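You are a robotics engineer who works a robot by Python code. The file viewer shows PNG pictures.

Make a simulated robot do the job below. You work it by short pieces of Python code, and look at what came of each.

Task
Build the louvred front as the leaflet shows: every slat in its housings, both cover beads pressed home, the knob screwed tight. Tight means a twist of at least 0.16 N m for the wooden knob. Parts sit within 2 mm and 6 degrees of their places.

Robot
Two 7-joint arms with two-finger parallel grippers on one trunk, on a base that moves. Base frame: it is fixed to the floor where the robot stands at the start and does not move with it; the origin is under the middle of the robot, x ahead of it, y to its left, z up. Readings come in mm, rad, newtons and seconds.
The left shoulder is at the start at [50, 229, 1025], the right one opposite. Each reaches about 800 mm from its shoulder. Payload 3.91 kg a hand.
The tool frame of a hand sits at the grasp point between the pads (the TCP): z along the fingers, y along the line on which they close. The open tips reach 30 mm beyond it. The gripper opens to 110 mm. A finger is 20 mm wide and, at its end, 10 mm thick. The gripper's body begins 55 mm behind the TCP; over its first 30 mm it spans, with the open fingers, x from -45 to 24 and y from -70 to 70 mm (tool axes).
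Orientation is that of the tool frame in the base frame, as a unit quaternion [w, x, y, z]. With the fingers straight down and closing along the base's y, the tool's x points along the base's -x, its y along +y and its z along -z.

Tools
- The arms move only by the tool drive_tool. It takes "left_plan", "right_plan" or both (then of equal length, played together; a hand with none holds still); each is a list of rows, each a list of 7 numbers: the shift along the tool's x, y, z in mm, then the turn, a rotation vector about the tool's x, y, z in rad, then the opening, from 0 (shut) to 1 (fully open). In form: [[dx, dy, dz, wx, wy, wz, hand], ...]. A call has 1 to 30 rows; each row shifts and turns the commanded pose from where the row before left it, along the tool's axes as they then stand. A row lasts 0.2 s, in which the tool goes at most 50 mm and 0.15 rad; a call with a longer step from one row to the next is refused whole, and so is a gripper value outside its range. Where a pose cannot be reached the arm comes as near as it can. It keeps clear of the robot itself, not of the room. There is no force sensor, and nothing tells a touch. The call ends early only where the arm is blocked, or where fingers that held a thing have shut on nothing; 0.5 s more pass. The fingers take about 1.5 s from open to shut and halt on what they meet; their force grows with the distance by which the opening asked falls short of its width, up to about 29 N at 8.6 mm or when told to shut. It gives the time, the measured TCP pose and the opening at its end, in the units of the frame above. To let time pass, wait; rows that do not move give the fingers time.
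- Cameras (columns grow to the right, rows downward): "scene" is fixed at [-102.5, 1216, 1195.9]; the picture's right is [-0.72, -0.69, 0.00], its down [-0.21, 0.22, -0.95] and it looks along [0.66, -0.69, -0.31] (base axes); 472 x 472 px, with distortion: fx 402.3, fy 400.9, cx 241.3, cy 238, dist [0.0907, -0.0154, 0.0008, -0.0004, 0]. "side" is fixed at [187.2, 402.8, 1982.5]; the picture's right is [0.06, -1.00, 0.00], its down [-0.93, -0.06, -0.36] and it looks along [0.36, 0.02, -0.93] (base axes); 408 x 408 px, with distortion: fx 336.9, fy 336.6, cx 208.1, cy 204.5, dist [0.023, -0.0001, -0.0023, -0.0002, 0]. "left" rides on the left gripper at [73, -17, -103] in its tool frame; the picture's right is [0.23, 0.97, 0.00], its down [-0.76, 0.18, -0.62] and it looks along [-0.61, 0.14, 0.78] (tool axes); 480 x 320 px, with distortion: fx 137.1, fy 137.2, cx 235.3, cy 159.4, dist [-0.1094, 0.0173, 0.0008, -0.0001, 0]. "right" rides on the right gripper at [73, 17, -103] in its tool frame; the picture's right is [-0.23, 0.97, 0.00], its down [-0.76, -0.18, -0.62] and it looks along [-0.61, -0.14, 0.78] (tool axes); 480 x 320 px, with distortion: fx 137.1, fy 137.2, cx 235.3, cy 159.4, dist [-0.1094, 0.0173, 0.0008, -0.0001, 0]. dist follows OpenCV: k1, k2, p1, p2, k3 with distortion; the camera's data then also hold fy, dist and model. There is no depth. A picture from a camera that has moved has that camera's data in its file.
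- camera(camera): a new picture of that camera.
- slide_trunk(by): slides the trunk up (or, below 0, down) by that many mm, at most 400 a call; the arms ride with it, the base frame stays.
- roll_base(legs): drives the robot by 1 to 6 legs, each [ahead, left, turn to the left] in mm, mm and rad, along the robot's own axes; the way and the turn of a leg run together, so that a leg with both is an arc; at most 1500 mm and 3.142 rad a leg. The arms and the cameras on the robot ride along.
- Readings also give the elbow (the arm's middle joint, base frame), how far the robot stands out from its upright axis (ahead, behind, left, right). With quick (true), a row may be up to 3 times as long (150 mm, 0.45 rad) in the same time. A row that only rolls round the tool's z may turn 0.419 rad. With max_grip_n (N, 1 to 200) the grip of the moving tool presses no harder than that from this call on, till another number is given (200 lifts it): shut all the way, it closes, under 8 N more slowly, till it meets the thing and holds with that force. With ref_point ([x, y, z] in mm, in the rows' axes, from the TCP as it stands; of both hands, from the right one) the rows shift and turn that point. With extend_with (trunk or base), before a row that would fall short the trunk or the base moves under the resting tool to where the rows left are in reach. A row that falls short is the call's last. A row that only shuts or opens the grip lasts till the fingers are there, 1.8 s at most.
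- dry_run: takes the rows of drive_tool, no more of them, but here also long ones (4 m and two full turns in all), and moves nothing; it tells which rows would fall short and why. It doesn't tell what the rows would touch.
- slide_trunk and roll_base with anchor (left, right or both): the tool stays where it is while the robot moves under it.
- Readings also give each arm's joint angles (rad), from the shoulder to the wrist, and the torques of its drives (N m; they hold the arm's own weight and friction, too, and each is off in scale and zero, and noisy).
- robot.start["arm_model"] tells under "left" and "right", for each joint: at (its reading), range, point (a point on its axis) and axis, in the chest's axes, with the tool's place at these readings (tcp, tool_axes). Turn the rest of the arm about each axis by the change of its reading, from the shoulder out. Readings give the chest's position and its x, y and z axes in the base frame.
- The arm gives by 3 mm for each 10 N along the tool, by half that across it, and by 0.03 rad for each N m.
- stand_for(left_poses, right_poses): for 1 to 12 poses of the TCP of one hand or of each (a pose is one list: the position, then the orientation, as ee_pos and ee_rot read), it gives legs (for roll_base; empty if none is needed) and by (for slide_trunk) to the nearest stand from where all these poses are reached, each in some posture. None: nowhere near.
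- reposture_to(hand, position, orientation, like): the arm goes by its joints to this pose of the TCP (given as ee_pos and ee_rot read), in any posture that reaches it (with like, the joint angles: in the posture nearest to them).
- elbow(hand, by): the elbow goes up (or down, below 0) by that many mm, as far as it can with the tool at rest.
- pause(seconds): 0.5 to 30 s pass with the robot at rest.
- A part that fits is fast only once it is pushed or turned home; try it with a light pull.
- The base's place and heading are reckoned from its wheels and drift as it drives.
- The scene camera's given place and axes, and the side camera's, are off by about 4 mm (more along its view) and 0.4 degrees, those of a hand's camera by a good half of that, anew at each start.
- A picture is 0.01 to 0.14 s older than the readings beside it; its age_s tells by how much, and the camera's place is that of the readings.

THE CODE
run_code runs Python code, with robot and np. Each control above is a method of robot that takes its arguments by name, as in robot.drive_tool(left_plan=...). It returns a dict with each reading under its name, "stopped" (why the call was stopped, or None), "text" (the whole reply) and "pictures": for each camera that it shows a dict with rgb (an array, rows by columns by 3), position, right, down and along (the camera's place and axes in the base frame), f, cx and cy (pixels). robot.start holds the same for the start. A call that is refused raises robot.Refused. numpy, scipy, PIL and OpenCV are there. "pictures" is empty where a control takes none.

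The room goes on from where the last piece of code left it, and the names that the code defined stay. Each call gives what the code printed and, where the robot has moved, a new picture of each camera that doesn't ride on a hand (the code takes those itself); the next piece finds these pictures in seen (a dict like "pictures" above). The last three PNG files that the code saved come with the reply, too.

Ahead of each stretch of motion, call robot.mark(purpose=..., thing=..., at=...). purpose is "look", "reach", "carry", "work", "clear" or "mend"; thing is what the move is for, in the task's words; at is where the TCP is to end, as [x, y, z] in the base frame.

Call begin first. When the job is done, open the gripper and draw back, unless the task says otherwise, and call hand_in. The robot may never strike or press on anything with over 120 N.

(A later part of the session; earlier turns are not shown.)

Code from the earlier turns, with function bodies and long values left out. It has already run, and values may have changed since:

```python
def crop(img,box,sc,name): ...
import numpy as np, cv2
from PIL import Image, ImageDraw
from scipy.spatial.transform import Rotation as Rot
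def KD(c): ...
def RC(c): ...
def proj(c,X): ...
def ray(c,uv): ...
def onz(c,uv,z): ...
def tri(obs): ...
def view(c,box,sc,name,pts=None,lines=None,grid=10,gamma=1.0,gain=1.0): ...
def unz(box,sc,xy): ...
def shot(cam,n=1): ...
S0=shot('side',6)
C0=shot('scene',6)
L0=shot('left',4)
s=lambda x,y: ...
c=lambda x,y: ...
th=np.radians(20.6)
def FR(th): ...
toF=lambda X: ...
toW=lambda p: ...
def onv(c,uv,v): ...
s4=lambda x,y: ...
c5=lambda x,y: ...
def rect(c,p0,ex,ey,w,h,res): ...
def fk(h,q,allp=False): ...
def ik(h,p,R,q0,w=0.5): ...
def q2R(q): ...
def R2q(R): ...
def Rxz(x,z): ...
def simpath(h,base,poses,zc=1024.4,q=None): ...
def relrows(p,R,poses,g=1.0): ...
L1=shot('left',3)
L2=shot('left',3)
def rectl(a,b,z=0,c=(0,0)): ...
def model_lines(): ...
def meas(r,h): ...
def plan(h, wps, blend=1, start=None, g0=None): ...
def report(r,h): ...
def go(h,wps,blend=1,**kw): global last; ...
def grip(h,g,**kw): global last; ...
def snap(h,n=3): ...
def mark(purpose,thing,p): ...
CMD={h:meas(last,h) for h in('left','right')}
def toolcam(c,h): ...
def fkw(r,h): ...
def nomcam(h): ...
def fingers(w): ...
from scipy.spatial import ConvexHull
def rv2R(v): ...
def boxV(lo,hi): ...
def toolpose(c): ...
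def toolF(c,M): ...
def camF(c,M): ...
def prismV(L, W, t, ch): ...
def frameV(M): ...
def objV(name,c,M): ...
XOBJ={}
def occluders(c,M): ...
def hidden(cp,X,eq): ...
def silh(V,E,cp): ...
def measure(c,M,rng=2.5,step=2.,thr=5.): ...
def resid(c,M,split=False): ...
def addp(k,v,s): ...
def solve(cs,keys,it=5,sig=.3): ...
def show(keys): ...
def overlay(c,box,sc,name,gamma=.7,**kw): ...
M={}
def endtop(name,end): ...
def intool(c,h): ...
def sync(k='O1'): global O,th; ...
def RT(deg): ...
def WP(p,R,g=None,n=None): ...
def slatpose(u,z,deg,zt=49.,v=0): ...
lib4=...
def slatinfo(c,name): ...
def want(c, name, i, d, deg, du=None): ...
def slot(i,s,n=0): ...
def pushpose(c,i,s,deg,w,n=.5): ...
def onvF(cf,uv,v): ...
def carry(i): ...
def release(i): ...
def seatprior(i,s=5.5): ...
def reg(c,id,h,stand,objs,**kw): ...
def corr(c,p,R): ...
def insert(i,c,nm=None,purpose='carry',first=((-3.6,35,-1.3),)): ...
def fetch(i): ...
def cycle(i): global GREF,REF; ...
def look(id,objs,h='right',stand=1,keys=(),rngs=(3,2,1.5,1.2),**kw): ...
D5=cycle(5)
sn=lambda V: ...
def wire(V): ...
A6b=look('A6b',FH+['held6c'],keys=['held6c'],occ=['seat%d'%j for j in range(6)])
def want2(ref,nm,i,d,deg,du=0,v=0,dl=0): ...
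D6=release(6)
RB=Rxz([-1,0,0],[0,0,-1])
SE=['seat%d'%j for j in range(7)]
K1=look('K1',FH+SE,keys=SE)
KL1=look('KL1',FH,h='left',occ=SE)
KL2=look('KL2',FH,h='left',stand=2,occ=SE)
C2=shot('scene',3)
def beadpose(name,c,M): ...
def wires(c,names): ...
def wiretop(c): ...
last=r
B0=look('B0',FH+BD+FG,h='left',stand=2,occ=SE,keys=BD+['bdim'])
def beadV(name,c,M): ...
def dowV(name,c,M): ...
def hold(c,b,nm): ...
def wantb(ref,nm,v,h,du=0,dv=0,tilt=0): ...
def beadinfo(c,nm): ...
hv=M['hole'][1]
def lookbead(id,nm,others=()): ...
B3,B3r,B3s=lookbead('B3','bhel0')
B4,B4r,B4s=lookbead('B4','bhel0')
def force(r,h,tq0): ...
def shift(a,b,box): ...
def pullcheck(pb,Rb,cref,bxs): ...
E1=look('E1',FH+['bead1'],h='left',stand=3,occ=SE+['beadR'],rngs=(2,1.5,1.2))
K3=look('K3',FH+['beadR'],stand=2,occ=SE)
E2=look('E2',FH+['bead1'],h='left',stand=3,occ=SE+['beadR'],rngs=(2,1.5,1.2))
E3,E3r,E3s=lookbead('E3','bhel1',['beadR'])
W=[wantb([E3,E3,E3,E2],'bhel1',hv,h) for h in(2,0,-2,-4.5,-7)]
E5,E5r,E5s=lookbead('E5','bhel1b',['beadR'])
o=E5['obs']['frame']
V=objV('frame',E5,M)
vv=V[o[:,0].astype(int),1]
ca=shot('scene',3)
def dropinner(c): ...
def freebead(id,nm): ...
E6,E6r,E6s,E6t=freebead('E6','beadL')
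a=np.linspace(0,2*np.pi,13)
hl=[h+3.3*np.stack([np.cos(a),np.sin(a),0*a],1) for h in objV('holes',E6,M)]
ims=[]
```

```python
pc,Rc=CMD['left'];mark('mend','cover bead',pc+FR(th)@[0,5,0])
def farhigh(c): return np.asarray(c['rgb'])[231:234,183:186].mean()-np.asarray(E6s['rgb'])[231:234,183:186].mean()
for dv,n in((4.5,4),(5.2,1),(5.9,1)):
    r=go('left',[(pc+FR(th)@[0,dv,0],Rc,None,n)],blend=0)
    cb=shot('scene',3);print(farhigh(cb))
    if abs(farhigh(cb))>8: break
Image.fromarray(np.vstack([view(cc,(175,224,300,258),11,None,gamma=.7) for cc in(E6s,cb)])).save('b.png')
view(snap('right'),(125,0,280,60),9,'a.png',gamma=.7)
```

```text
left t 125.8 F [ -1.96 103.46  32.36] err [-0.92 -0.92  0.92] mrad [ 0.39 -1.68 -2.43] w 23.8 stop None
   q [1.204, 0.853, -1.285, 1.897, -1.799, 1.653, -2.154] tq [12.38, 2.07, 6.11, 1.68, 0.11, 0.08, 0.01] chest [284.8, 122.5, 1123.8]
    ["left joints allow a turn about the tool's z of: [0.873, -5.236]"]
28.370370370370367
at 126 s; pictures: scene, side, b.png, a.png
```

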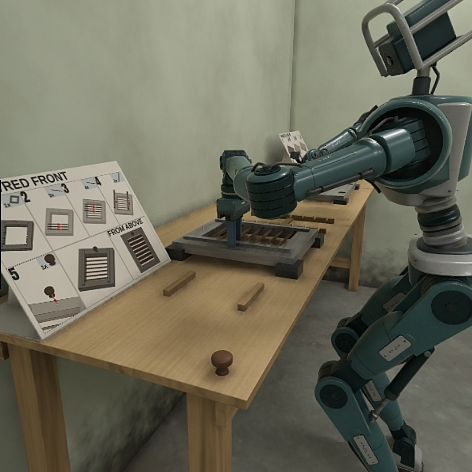

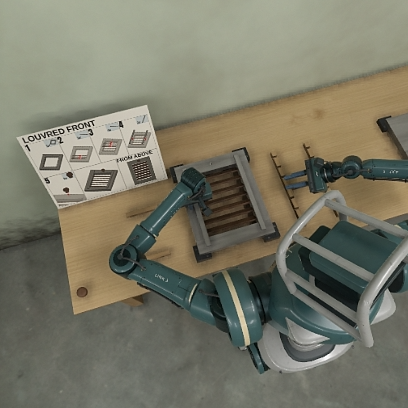

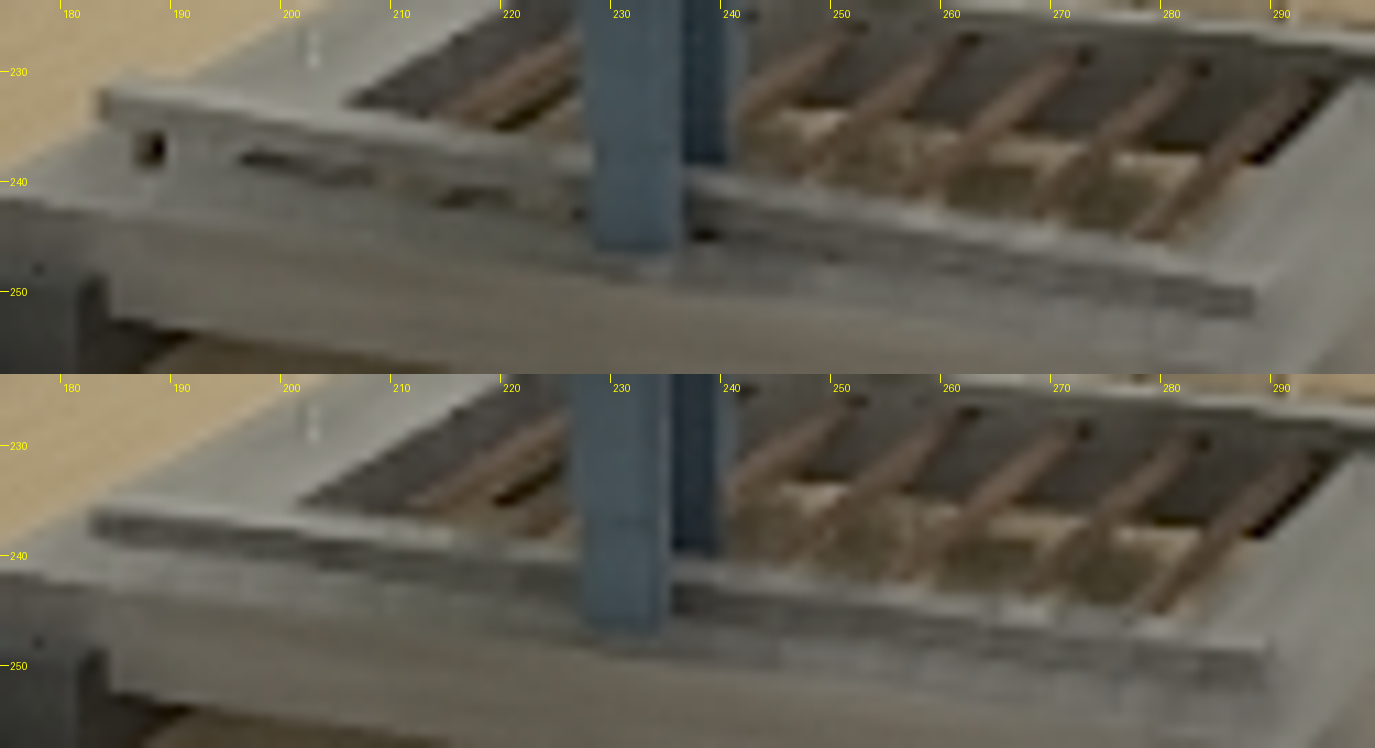

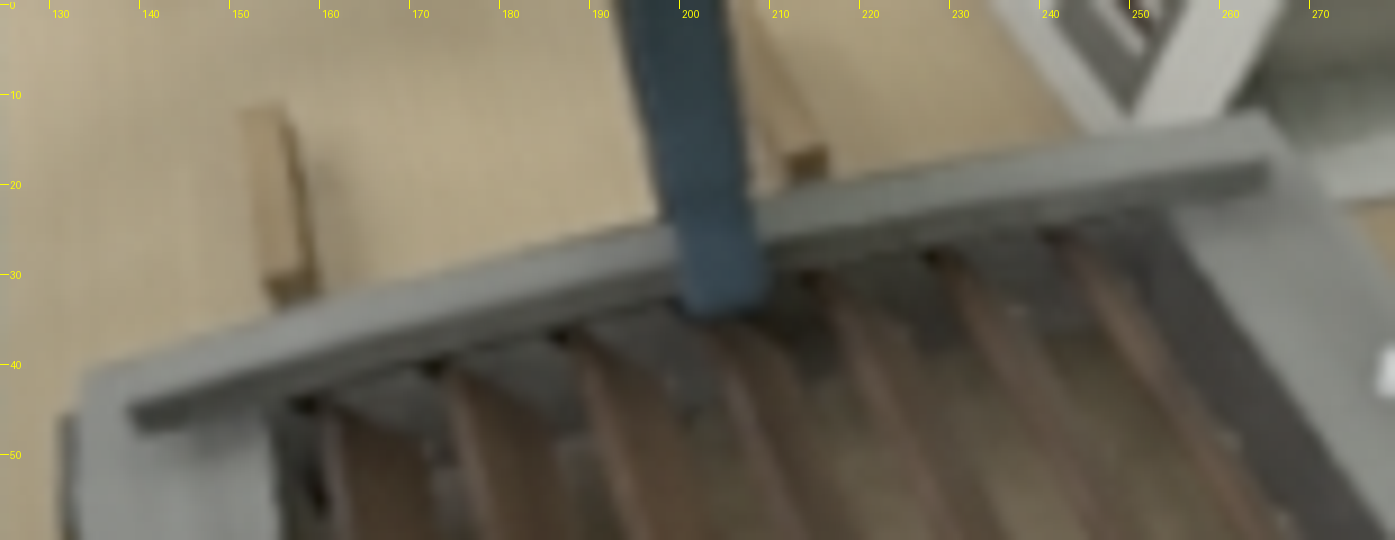

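```python
mark('work','cover bead',toW((0,hv,40)))
pb,Rb=corr([E3,E6],np.array([0,hv,52.]),RB)
r=go('left',[WP(pb+[0,0,-19],Rb,None,1),WP(pb+[0,0,-3],Rb,None,1)])
r=grip('left',0);tq0=np.array(r['left_joint torques'])
c0=shot('scene',3)
r=go('left',[WP(pb+[0,0,-12],Rb,None,2),WP(pb+[0,0,-34],Rb,None,5)])
print('force',force(r,'left',tq0))
c1=shot('scene',3);bxs=[(184,233,205,239),(262,243,288,250),(288,254,298,260)]
print('px shift by press',[shift(c0,c1,b) for b in bxs])
addp('beadL',[0,hv,10.5,0,0,0],[.3,.3,3,.002,.02,.001])
E7,E7r,E7s,E7t=freebead('E7','beadL');print(toolF(E7,M)[0])
Image.fromarray(np.vstack([view(cc,(175,224,300,258),11,None,gamma=.7) for cc in(c0,c1)])).save('b.png')
view(E7r,(125,0,280,60),9,'a.png',gamma=.7)
```

```text
left t 126.7 F [-0.67 99.46 50.66] err [-0.49 -1.17  1.51] mrad [-5.18  2.96  4.76] w 23.8 stop None
   q [1.234, 0.841, -1.264, 1.897, -1.761, 1.691, -2.135] tq [12.42, 1.77, 6.03, 1.34, 0.05, 0.05, -0.02] chest [284.7, 122.5, 1123.8]
    ["left joints allow a turn about the tool's z of: [0.873, -5.236]"]
left t 127.5 F [ -2.48 100.03  49.96] err [-2.31 -0.61  0.81] mrad [-5.18  2.96  4.76] w 0.1 stop None
   q [1.232, 0.843, -1.265, 1.895, -1.763, 1.689, -2.135] tq [12.1, 1.31, 6.01, 1.23, 0.04, -0.02, -0.04] chest [284.8, 122.5, 1123.8]
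    ["left joints allow a turn about the tool's z of: [0.873, -5.236]"]
left t 129.3 F [ -1.5  100.09  41.06] err [-1.33 -0.55 22.91] mrad [-1.   -7.92  2.77] w 0.1 stop None
   q [1.211, 0.841, -1.272, 1.885, -1.787, 1.667, -2.147] tq [-3.15, -0.6, -6.4, -2.53, -1.21, -2.0, 0.01] chest [283.3, 121.3, 1122.8]
    ["left joints allow a turn about the tool's z of: [0.873, -5.236]"]
force [  9.77  -5.56 -46.31]
px shift by press [0.641, 0.529, -0.108]
beadL [ -0.1407 100.9403  10.0196  -0.0005  -0.0009  -0.0001] +- [0.254 0.122 0.167 0.002 0.002 0.001]
near tip off [ -0.12   0.46 -12.11]  far tip off [ -0.12   0.42 -11.85]  rot [-0.54 -0.92 -0.14] true-cmd [ 0.12 -1.11 22.27]
[-0.06 99.53 40.42]
at 129 s; pictures: scene, side, b.png, a.png
```

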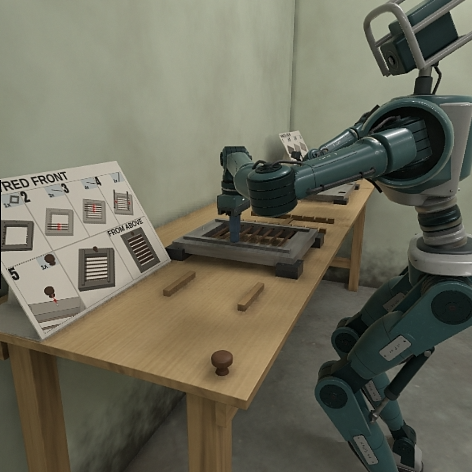

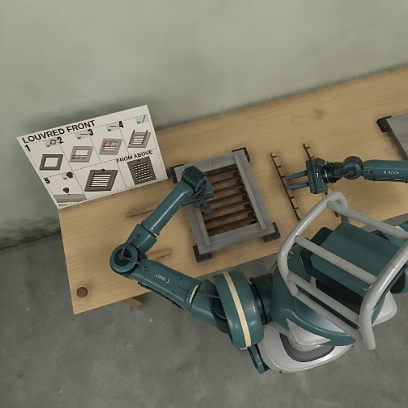

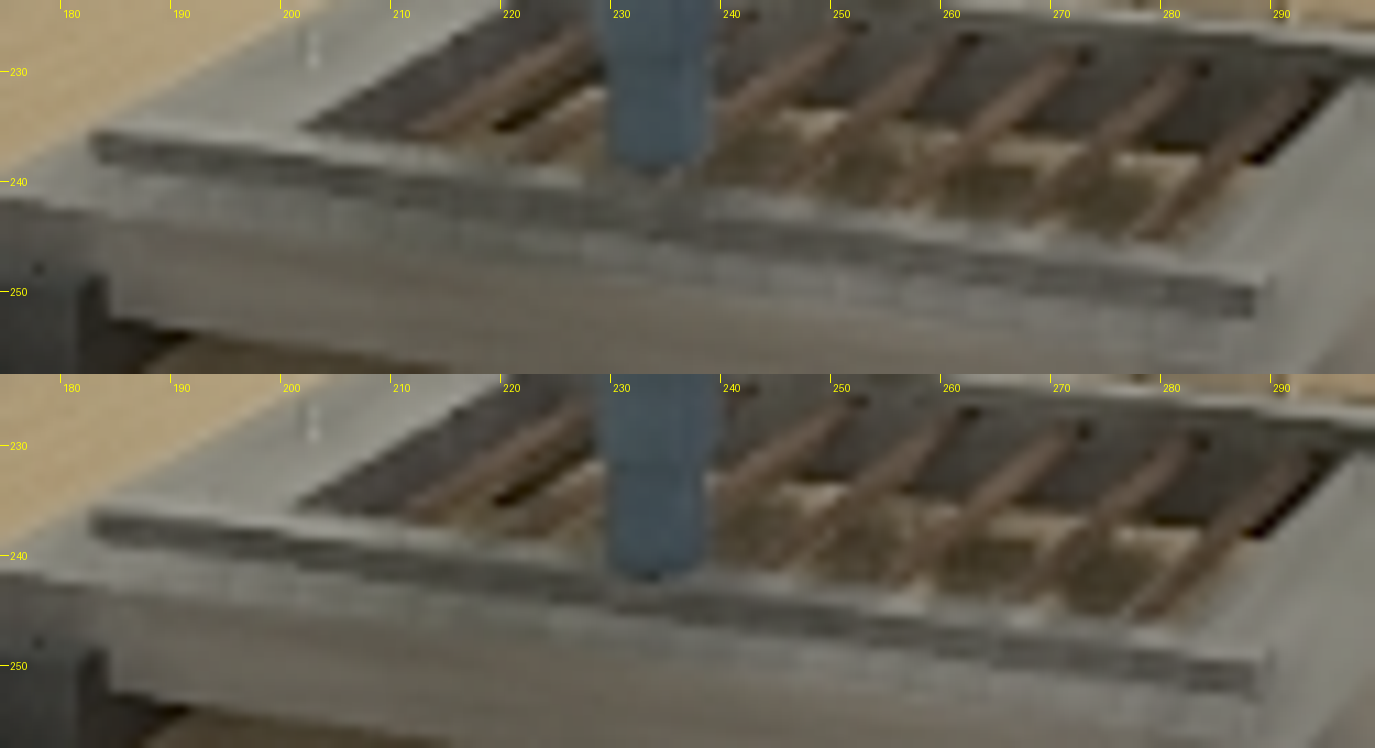

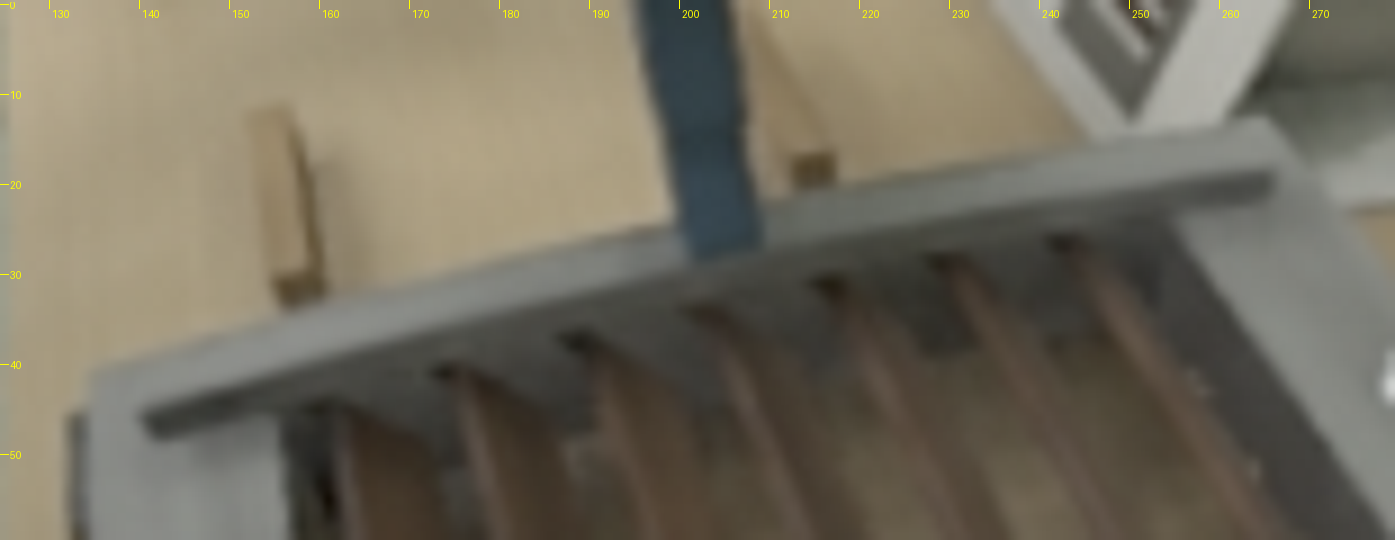

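```python
pb=pb+[0,.5,0]
ca,cb=pullcheck(pb,Rb,c1,bxs)
ims=[]
for cc in (C0,S0,KL2,B0):
    cf=camF(cc,M);q=proj(cf,[-176,551,-32])[0].round().astype(int);bx=(q[0]-19,q[1]-19,q[0]+19,q[1]+19);print(cc['id'],bx)
    ims.append(view(cf,bx,16,None,gamma=.7))
Image.fromarray(np.vstack([np.hstack(ims[:2]),np.hstack(ims[2:])])).save('a.png')
ims=[];SP=[D5,D6,A6b,K1,K3,B0,KL2,C2]
for cc in SP:
    cf=camF(cc,M);q=proj(cf,[148,0,6])[0].round().astype(int);bx=(q[0]-9,q[1]-9,q[0]+9,q[1]+9);print(cc['id'],bx)
    ims.append(view(cf,bx,19,None,gamma=1,gain=1.3,pts=[[148.2,0,0],[148.2,0,10]]))
Image.fromarray(np.vstack([np.hstack(ims[:4]),np.hstack(ims[4:])])).save('b.png')
```

```text
left t 130.3 F [  1.38 102.12  50.06] err [1.55 0.98 1.91] mrad [-1.93 -1.67  2.78] w 0.1 stop None
   q [1.232, 0.845, -1.262, 1.89, -1.763, 1.689, -2.143] tq [12.38, 0.94, 6.03, 1.04, 0.05, 0.05, -0.08] chest [285.7, 123.7, 1121.9]
    ["left joints allow a turn about the tool's z of: [0.873, -5.236]"]
left t 131.1 F [ -0.28 101.67  48.86] err [-0.1   0.53  0.71] mrad [-1.93 -1.67  2.78] w 25.2 stop None
   q [1.23, 0.846, -1.264, 1.894, -1.765, 1.688, -2.142] tq [12.03, 1.88, 6.01, 1.35, 0.03, -0.01, -0.03] chest [285.7, 123.7, 1122.2]
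    ["left joints allow a turn about the tool's z of: [0.873, -5.236]"]
after unloading [-0.004, 0.006, 0.088]
left t 132.0 F [ -0.28 101.67  33.26] err [-0.1   0.53  1.61] mrad [-1.59  0.3   2.78] w 25.2 stop None
   q [1.203, 0.845, -1.279, 1.887, -1.794, 1.656, -2.147] tq [11.98, 1.08, 5.98, 1.32, -0.02, -0.06, -0.05] chest [285.7, 123.7, 1122.2]
    ["left joints allow a turn about the tool's z of: [0.873, -5.236]"]
left t 133.4 F [ -0.14 101.19  33.36] err [0.04 0.05 1.71] mrad [-2.87  4.59  0.82] w 17.7 stop None
   q [1.203, 0.843, -1.279, 1.883, -1.792, 1.656, -2.15] tq [13.11, 1.72, 6.34, 0.64, -0.41, -0.05, -0.03] chest [285.5, 123.6, 1122.2]
    ["left joints allow a turn about the tool's z of: [0.873, -5.236]"]
left t 134.1 F [  0.32 101.55  34.86] err [ 0.49  0.41 -0.29] mrad [-3.21  2.62  2.79] w 17.7 stop None
   q [1.206, 0.845, -1.278, 1.887, -1.791, 1.66, -2.149] tq [13.95, 2.12, 7.07, 1.65, 0.02, 0.09, 0.01] chest [285.8, 123.8, 1122.1]
    ["left joints allow a turn about the tool's z of: [0.873, -5.236]"]
force [-3.34  0.7   4.44]
under pull [0.012, -0.008, 0.045]
C0 (np.int64(202), np.int64(343), np.int64(240), np.int64(381))
S0 (np.int64(63), np.int64(273), np.int64(101), np.int64(311))
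KL2 (np.int64(324), np.int64(83), np.int64(362), np.int64(121))
B0 (np.int64(380), np.int64(69), np.int64(418), np.int64(107))
D5 (np.int64(274), np.int64(101), np.int64(292), np.int64(119))
D6 (np.int64(260), np.int64(115), np.int64(278), np.int64(133))
A6b (np.int64(261), np.int64(110), np.int64(279), np.int64(128))
K1 (np.int64(301), np.int64(41), np.int64(319), np.int64(59))
K3 (np.int64(271), np.int64(31), np.int64(289), np.int64(49))
B0 (np.int64(99), np.int64(166), np.int64(117), np.int64(184))
KL2 (np.int64(167), np.int64(142), np.int64(185), np.int64(160))
C2 (np.int64(194), np.int64(218), np.int64(212), np.int64(236))
at 134 s; pictures: scene, side, a.png, b.png
```

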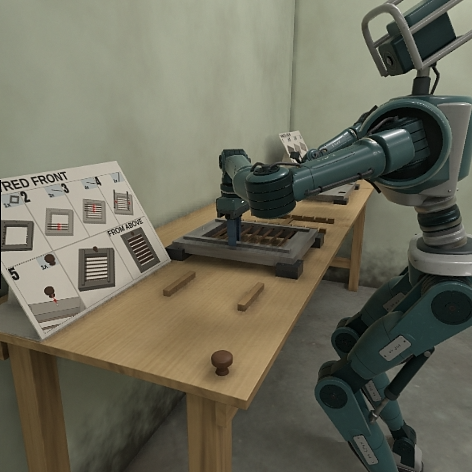

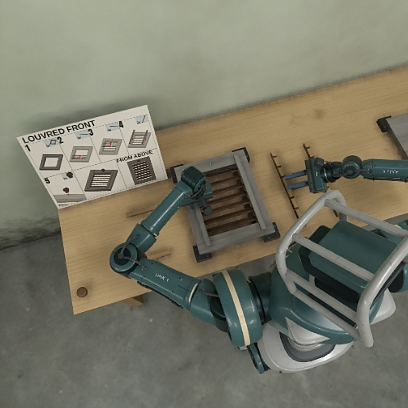

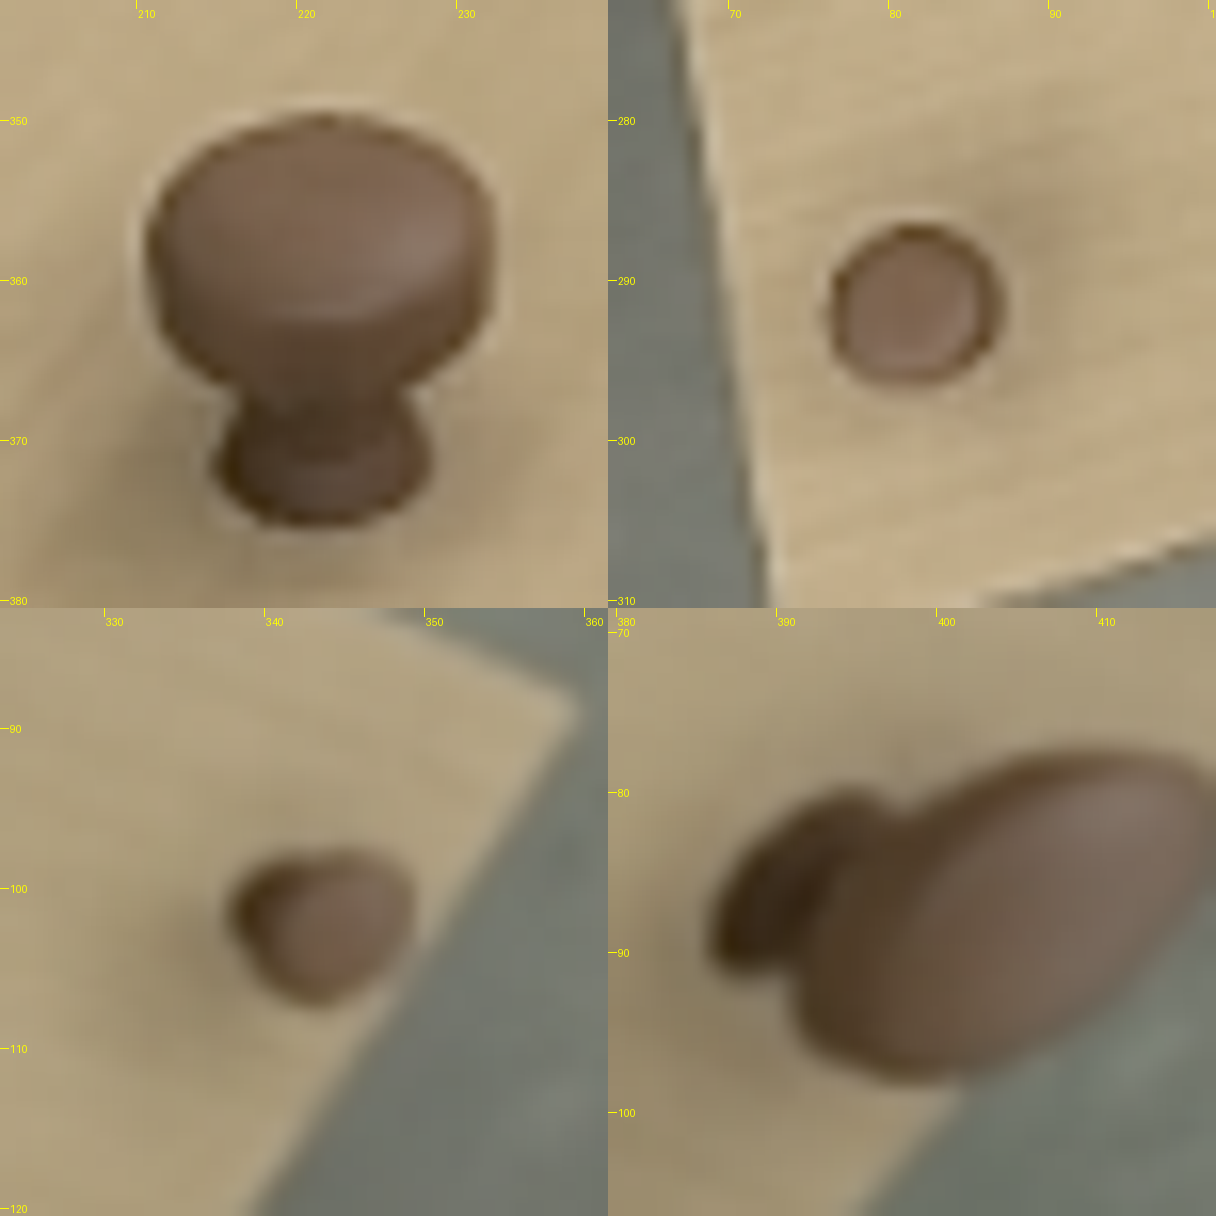

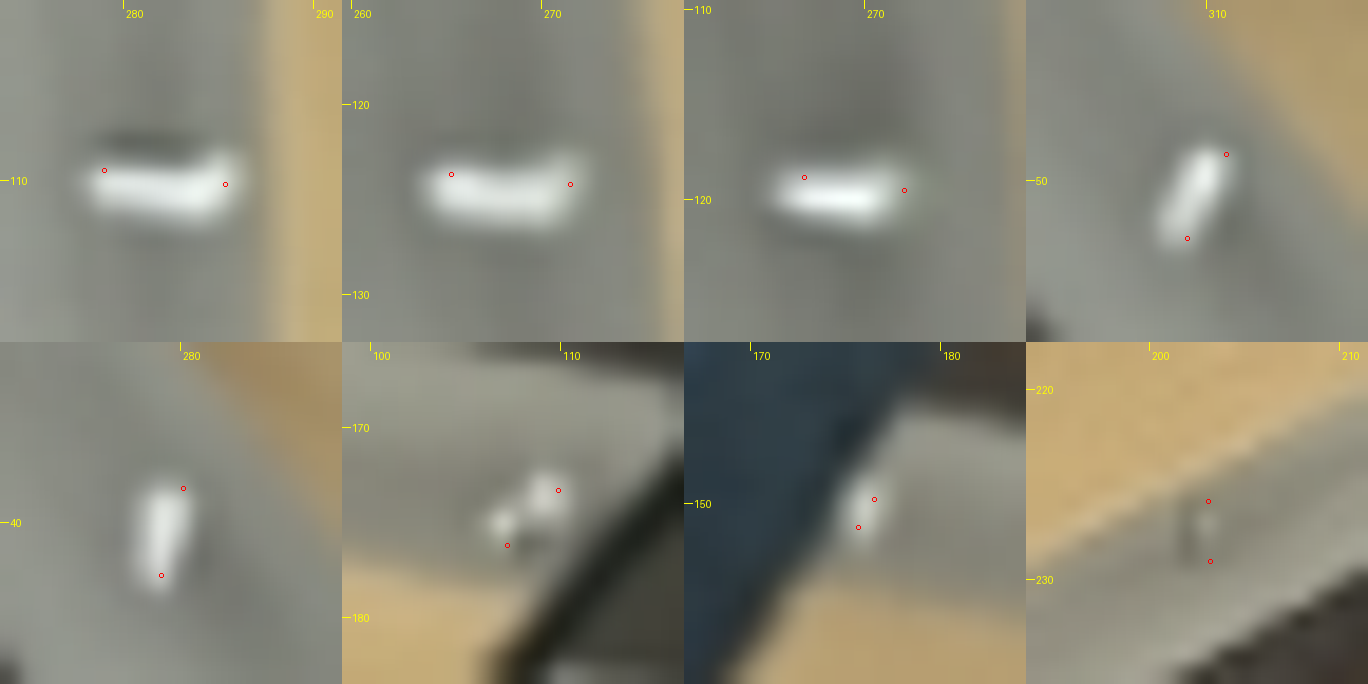

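```python
lib4=lib4.replace("""def silh(V,E,cp):
    out=[]""","""def silh(V,E,cp):
    out=[]
    if len(V)>16:
        d=V.mean(0)-cp; R=Rxz([.3,.5,.8],d); q=(V-cp)@R; h=ConvexHull(q[:,:2]/q[:,2:]).vertices; return list(zip(h,np.roll(h,1)))""").replace("if Lp<2.2: continue","if Lp<(2.2 if len(V)<=16 or name=='frame' else .6): continue")
_X=XOBJ;_reg=reg;exec(lib4);XOBJ=_X;reg=_reg
def knobpose(name,c,M):
    e=M[name]
    if name.startswith('kfix'): return e[:3],rv2R(e[3:])@RB
    p,R=toolF(c.get('tie',c),M); return p+R@e[:3],R@rv2R(e[3:])
ANG=np.arange(24)*np.pi/12
def rings(L): return np.array([[1.006*r*np.cos(a),1.006*r*np.sin(a),-z] for r,z in L for a in ANG])
def kheV(name,c,M):
    p,R=knobpose(name[4:],c,M);r,z0,z1,rt,zt,rl,zl,rb,zb=M['kdim'];return rings([(r,z0),(r,z1),(rt,zt),(rl,zl)])@R.T+p
def kbaV(name,c,M):
    p,R=knobpose(name[4:],c,M);r,z0,z1,rt,zt,rl,zl,rb,zb=M['kdim'];return rings([(rb,0),(rb,zb),(7.5,7.5)])@R.T+p
XOBJ.update(khea=kheV,kbas=kbaV)
addp('kdim',[17.3,22,27,14,30,11,15,11,2],[1,1.5,1.5,1.5,1.5,1.5,1.5,1,.7]);addp('kfix0',[-175,550,-47,0,0,0],[5,5,2,1e-4,1e-4,1e-4])
KO=lambda n:['khea'+n,'kbas'+n]
KP=[C0,S0,L0,L1,L2,KL1,KL2,B0]
for cc in KP: cc['objs']=[o for o in cc['objs'] if o[0]!='k']+KO('kfix0')
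for rng in(2.5,2,1.5,1.2):
    for cc in KP:
        old={k:v for k,v in cc['obs'].items() if k[0]!='k'};measure(cc,M,rng);cc['obs'].update(old)
    solve(KP,['kdim','kfix0'],3)
show(['kdim','kfix0'])
def kw(c,n):
    cp=camF(c,M)['position'];L=[]
    for o in KO(n):
        V=objV(o,c,M);L+=[V[[i,j]] for i,j in silh(V,None,cp)]
    return L
ims=[]
for cc in (C0,S0,KL2,B0):
    cf=camF(cc,M);q=proj(cf,[-176,551,-32])[0].round().astype(int);bx=(q[0]-19,q[1]-19,q[0]+19,q[1]+19)
    ims.append(view(cf,bx,9,None,gamma=.7,lines=kw(cc,'kfix0')))
Image.fromarray(np.hstack(ims)).save('a.png')
RY=lambda a:FR(a)@RB
pk=M['kfix0'][:3]+[0,0,37];p0=toF(CMD['left'][0])
seq=[(p0+[0,0,25],0),(pk+[0,0,60],2.1),(pk,2.1),(pk+[0,0,80],2.3),((-10,280,110),3.7),((148,0,65),5.1),((148,0,40),5.1),((148,0,40),2.3),((148,0,40),-.4)]
print(robot.dry_run(left_plan=relrows(*CMD['left'],[(toW(p),FR(th)@RY(a)) for p,a in seq],.3))['text'])
```

```text
kdim [16.68 19.01 26.73 14.38 29.87 11.93 14.89 10.22  1.77] +- [0.112 0.318 0.361 0.694 0.614 1.109 0.934 0.131 0.562]
kfix0 [-176.4763  550.4113  -48.5488    0.       -0.       -0.    ] +- [0.1   0.142 0.216 0.    0.    0.   ]
every row is in reach
at 134 s; pictures: scene, side, a.png
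```

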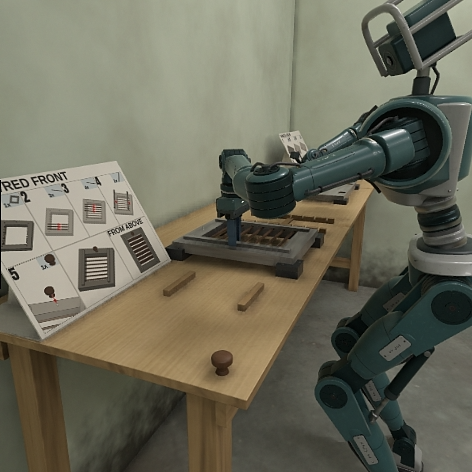

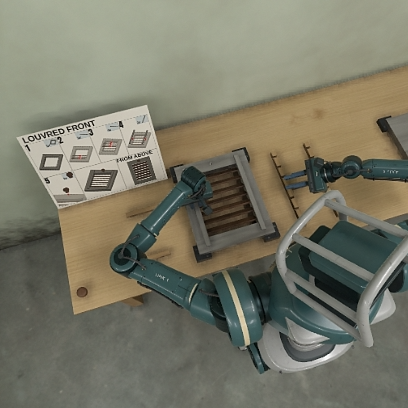

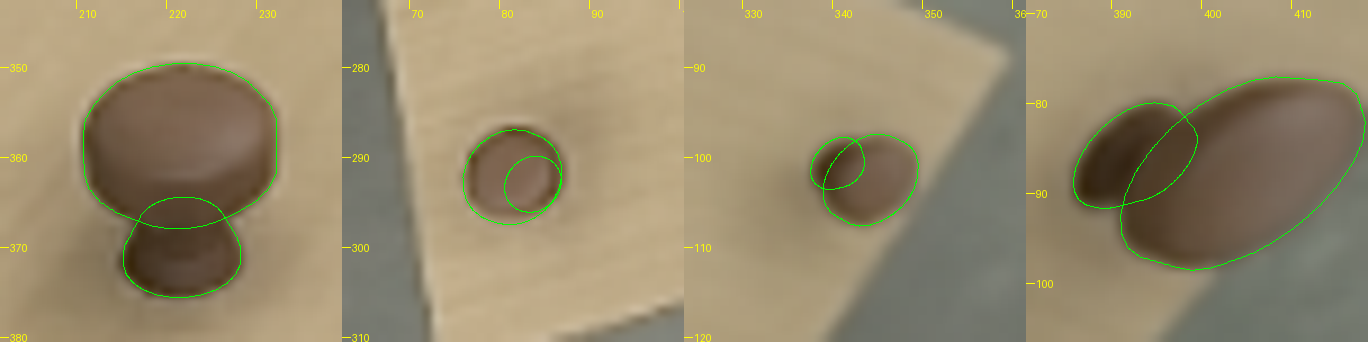

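```python
mark('clear','cover bead',toW(p0+[0,0,25]))
r=grip('left',.27,max_grip_n=200)
pg,Rg=corr([E1,E2,E3],pk,RY(2.1))
mark('reach','knob',toW(pg))
r=go('left',[WP(p0+[0,0,20],RY(0),.33,1),WP(p0+[-8,22,34],RY(.13),.4,1),WP(pg+[4,-12,66],RY(2.02),.5,14),WP(pg+[0,0,42],Rg,.5,1),WP(pg,Rg,.5,3)])
N1=look('N1',KO('kfix0'),h='left',stand=3,rngs=(4,3,2,1.5,1.2))
pt,Rt_=toolF(N1,M);print('knob in tool',Rt_.T@(M['kfix0'][:3]-pt),1000*Rot.from_matrix(Rt_@RY(2.1).T).as_rotvec())
Image.fromarray(np.hstack([view(camF(N1,M),(185,105,285,180),7,None,gamma=.7,lines=l) for l in(kw(N1,'kfix0'),None)])).save('a.png')
N1s=reg(shot('scene',3),'N1s','scene',0,[])
Image.fromarray(np.hstack([view(camF(N1s,M),(185,320,260,390),9,None,gamma=.7,lines=l) for l in([x@Rt_.T+pt for x in fingers(r['left_width'])],None)])).save('b.png')
```

```text
left t 134.7 F [ -0.38 100.53  36.86] err [-0.2  -0.61  1.71] mrad [-3.56  0.65  2.79] w 30.2 stop None
   q [1.208, 0.845, -1.276, 1.887, -1.787, 1.663, -2.149] tq [12.38, 1.69, 5.87, 1.49, 0.04, 0.01, -0.03] chest [285.7, 123.7, 1122.2]
    ["left joints allow a turn about the tool's z of: [0.873, -5.236]"]
left t 139.3 F [-176.76  551.72  -10.54] err [-0.22  1.42  0.7 ] mrad [ 0.55  2.82 -2.43] w 54.2 stop None
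   q [0.979, 1.763, -1.445, 1.41, -1.379, 1.145, -1.442] tq [3.43, 7.7, 5.34, -0.93, 0.09, -0.06, -0.05] chest [284.7, 123.2, 1123.4]
    ["left joints allow a turn about the tool's z of: [1.571, -4.363]"]
N1 res {'kheakfix0': (31, np.float64(0.13)), 'kbaskfix0': (8, np.float64(0.31))} d [ 1.97  0.4  -1.51  1.19  0.99  0.02]
knob in tool [ 0.96  1.5  36.83] [ 1.97  6.53 -1.53]
at 139 s; pictures: scene, side, a.png, b.png
```

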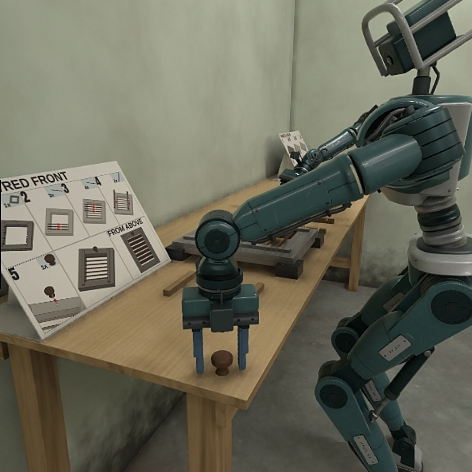

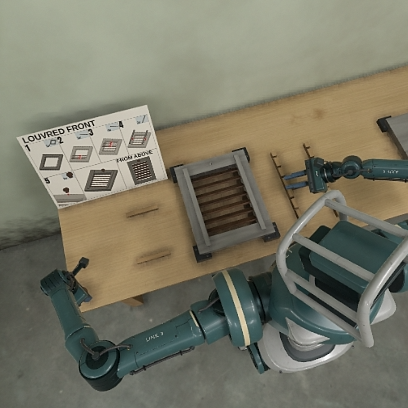

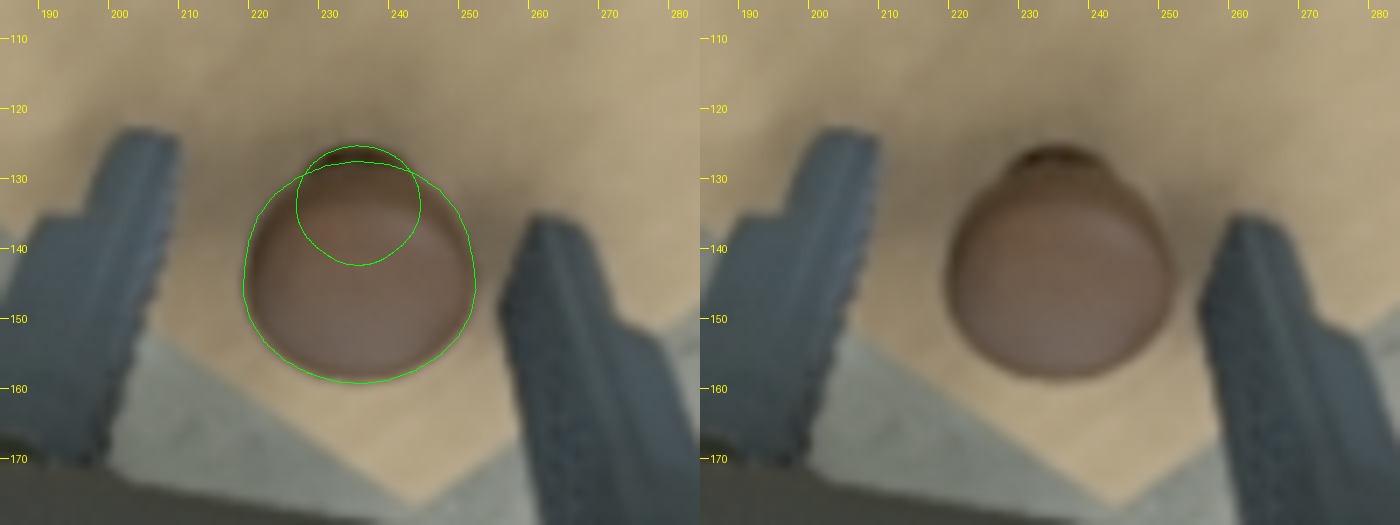

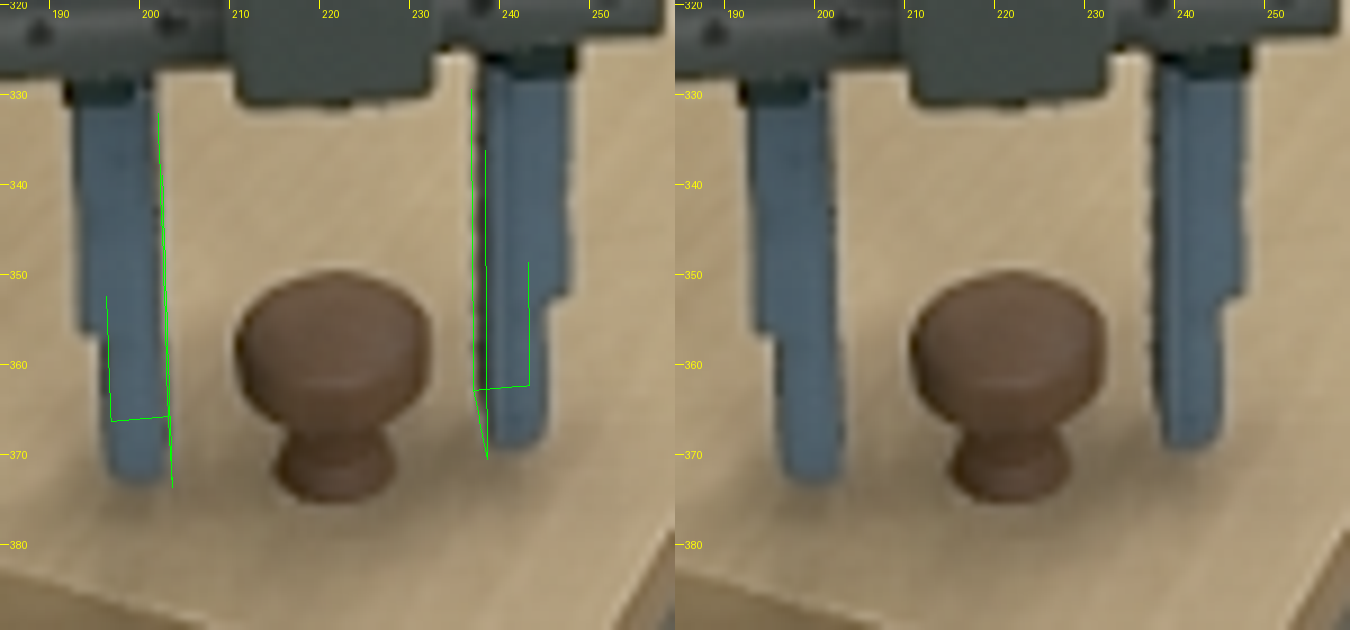

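```python
pc,Rc=CMD['left']
r=go('left',[(pc+Rc@[.7,1.0,0],Rc,.42,1)],blend=0)
r=grip('left',0,max_grip_n=14);assert 29<r['left_width']<37
N2=look('N2',KO('kfix0'),h='left',stand=3,rngs=(3,2,1.5,1.2))
pt,Rt_=toolF(N2,M);kt=Rt_.T@(M['kfix0'][:3]-pt);print('knob in tool',kt)
addp('khld',[kt[0],kt[1],kt[2],0,0,0],[.5,.3,.6,.005,.01,1e-4])
STUD=np.array([(M['frame'][0]+M['frame'][2])/2,0,0]);print(STUD)
YA=5.1
def wantk(ref,nm,h,a=None):
    R=RY(YA if a is None else a);return corr(ref,STUD+[0,0,h]-R@M[nm][:3],R)
p0=toF(CMD['left'][0]);ph,Rh=wantk([B3,B4,E3,E6],'khld',15)
mark('carry','knob',toW(ph))
r=go('left',[WP(p0+[0,0,12],RY(2.1),None,1),WP(p0+[0,0,45],RY(2.2),None,1),WP(p0+[8,-22,78],RY(2.33),None,1),WP((-20,230,85),RY(3.67),None,10),WP(ph+[-6,10,24],RY(5.01),None,10),WP(ph+[0,0,10],Rh,None,1),WP(ph,Rh,None,1)])
assert r['stopped'] is None
def studw(): 
    a=np.linspace(0,2*np.pi,13);c=np.stack([2*np.cos(a),2*np.sin(a),0*a],1)+STUD;return [c,c+[0,0,10],np.array([STUD,STUD+[0,0,10]])]
def lookknob(id,nm):
    c=snap('left');reg(c,id,'left',3,['frame','beadR','beadL']+SE[3:]+KO(nm))
    for rng in(3,2,1.5,1.2): measure(c,M,rng);dropinner(c);solve([c],[nm],3)
    k=snap('right');reg(k,id+'r','right',2,['frame','beadR'],occ=SE+['beadL'],tie=c)
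    for rng in(2,1.2): measure(k,M,rng);dropinner(k);solve([k],[],3)
    s=reg(shot('scene',3),id+'s','scene',0,[],tie=c)
    p,R=knobpose(nm,c,M);print('knob base off',p-STUD,'axis',R[:,2]*1000,'in tool',M[nm]*[1,1,1,1e3,1e3,1e3],'true-cmd',toolF(c,M)[0]-toF(c['cmd'][0]),'d',M['d'+id]*[1,1,1,1e3,1e3,1e3])
    overlay(c,(0,0,480,200),3,'a.png');ims=[]
    for cc in(k,s):
        cf=camF(cc,M);q=proj(cf,STUD+[0,0,20])[0].round().astype(int);bx=(q[0]-17,q[1]-15,q[0]+17,q[1]+15)
        ims.append(np.hstack([view(cf,bx,18,None,gamma=.7,lines=l) for l in(kw(cc,nm)+studw(),None)]))
    Image.fromarray(np.vstack(ims)).save('b.png');return c,k,s
N3,N3r,N3s=lookknob('N3','khld')
```

```text
left t 139.9 F [-177.21  550.5   -11.44] err [-0.16  1.31 -0.2 ] mrad [ 0.55  2.82 -2.43] w 46.5 stop None
   q [0.977, 1.766, -1.447, 1.417, -1.381, 1.141, -1.438] tq [3.47, 8.47, 5.57, -0.91, 0.05, 0.02, -0.05] chest [284.7, 123.2, 1123.4]
    ["left joints allow a turn about the tool's z of: [1.571, -4.363]"]
left t 141.0 F [-177.38  550.03   -9.34] err [-0.33  0.84  1.9 ] mrad [ 0.55  2.82 -2.43] w 32.6 stop None
   q [0.977, 1.766, -1.445, 1.421, -1.381, 1.141, -1.435] tq [3.36, 8.12, 5.44, -1.1, 0.05, -0.05, -0.07] chest [284.7, 123.2, 1123.4]
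    ["left joints allow a turn about the tool's z of: [1.571, -4.363]"]
N2 res {'kheakfix0': (20, np.float64(0.18)), 'kbaskfix0': (8, np.float64(0.23))} d [ 1.28  0.6  -1.99  1.21  0.81  0.04]
knob in tool [-0.34 -0.31 36.44]
[148.28   0.     0.  ]
left t 146.5 F [147.99   1.74  51.16] err [-0.87  0.33 -0.46] mrad [-3.43  0.12 -4.36] w 32.6 stop None
   q [1.314, 0.255, -1.185, 1.045, -1.944, 1.712, 2.663] tq [16.95, 0.13, 4.76, 2.56, -0.01, -0.08, -0.03] chest [284.7, 123.2, 1123.0]
    ["left joints allow a turn about the tool's z of: [5.585, -0.349]"]
knob base off [ 0.69  0.79 15.48] axis [  -8.87    8.17 -999.93] in tool [ 0.01 -0.26 36.33  1.48 10.52  0.  ] true-cmd [ 0.47 -0.5   0.19] d [ 0.85 -1.7   0.52  2.6   1.33 -2.19]
at 147 s; pictures: scene, side, a.png, b.png
```

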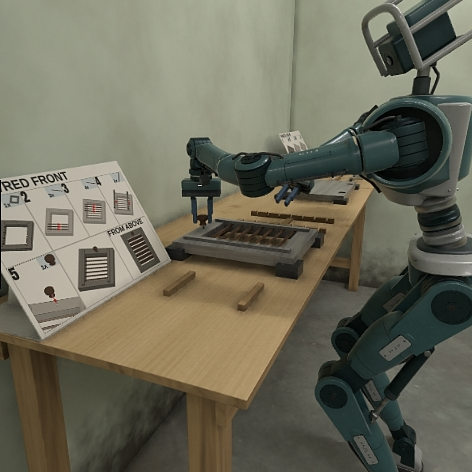

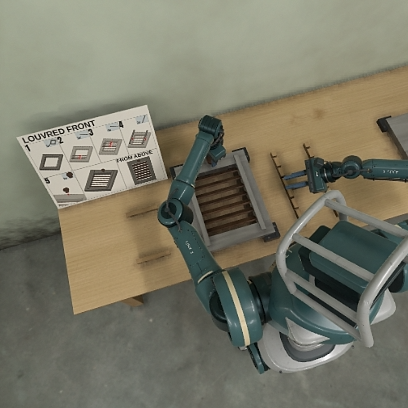

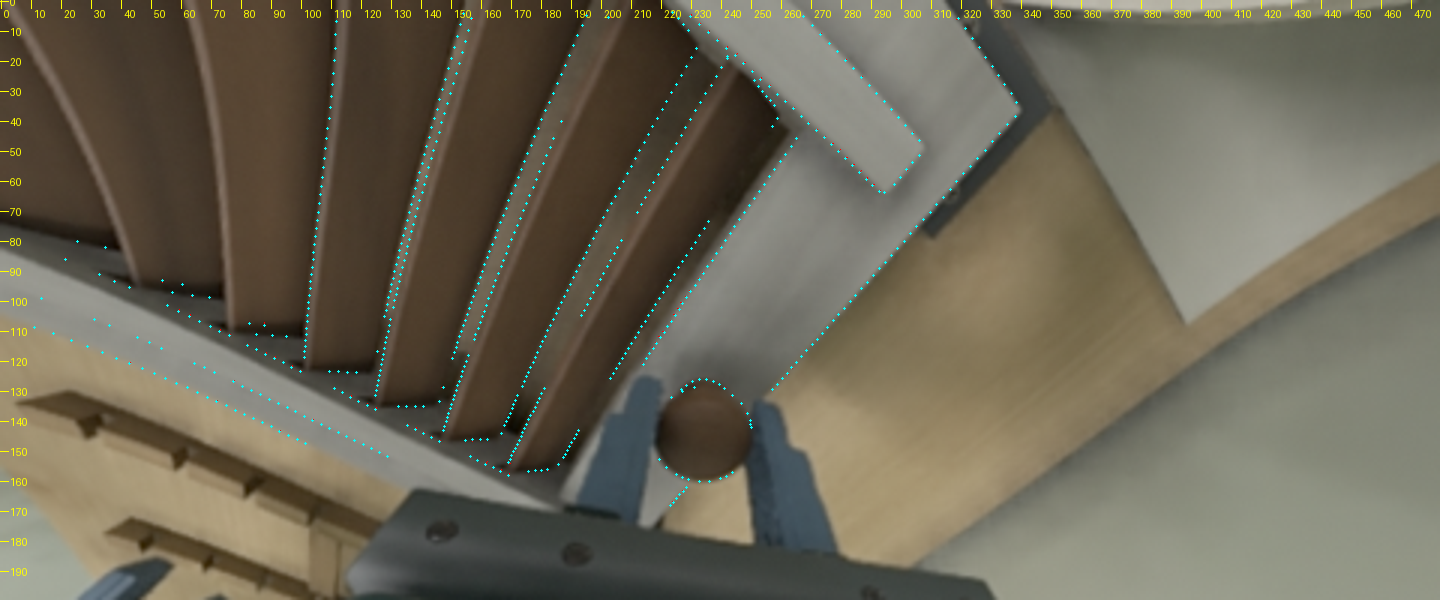

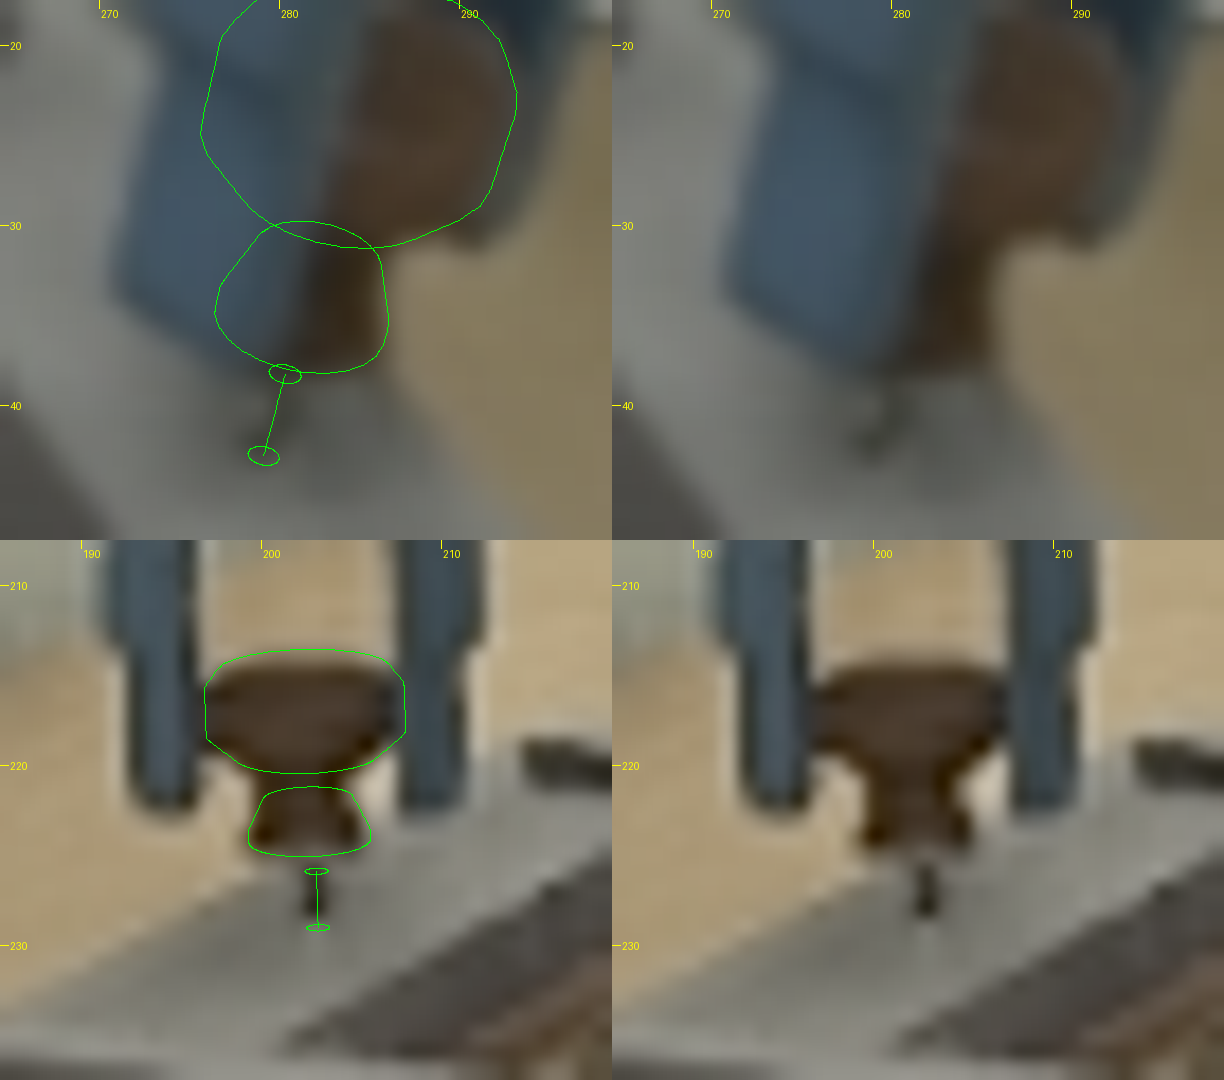

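```python
tq0=np.array(last['left_joint torques'])
W=[wantk([N3],'khld',h) for h in(12.5,10.5,8.5,6.5)];mark('carry','knob',toW(W[-1][0]))
r=go('left',[WP(p,R,None,1) for p,R in W]);print('force',force(r,'left',tq0))
addp('khld2',M['khld'],[.7,.3,1,.005,.03,1e-4])
N4,N4r,N4s=lookknob('N4','khld2')
```

```text
left t 147.6 F [147.43   1.95  43.66] err [-0.62  1.36  1.02] mrad [-1.47 -4.78  3.56] w 32.6 stop None
   q [1.3, 0.257, -1.192, 1.056, -1.955, 1.696, 2.681] tq [16.55, -0.85, 4.83, 2.5, 0.0, -0.27, -0.04] chest [284.7, 123.3, 1122.9]
    ["left joints allow a turn about the tool's z of: [5.585, -0.349]"]
force [ 1.13 -1.76 -1.21]
knob base off [-0.45  0.44  7.91] axis [  -8.14   28.52 -999.56] in tool [ 0.54 -0.29 36.11  1.45 29.06  0.  ] true-cmd [ 0.11 -0.63  1.38] d [ 0.84 -2.    0.67  2.37  1.29 -2.63]
at 148 s; pictures: scene, side, a.png, b.png
```

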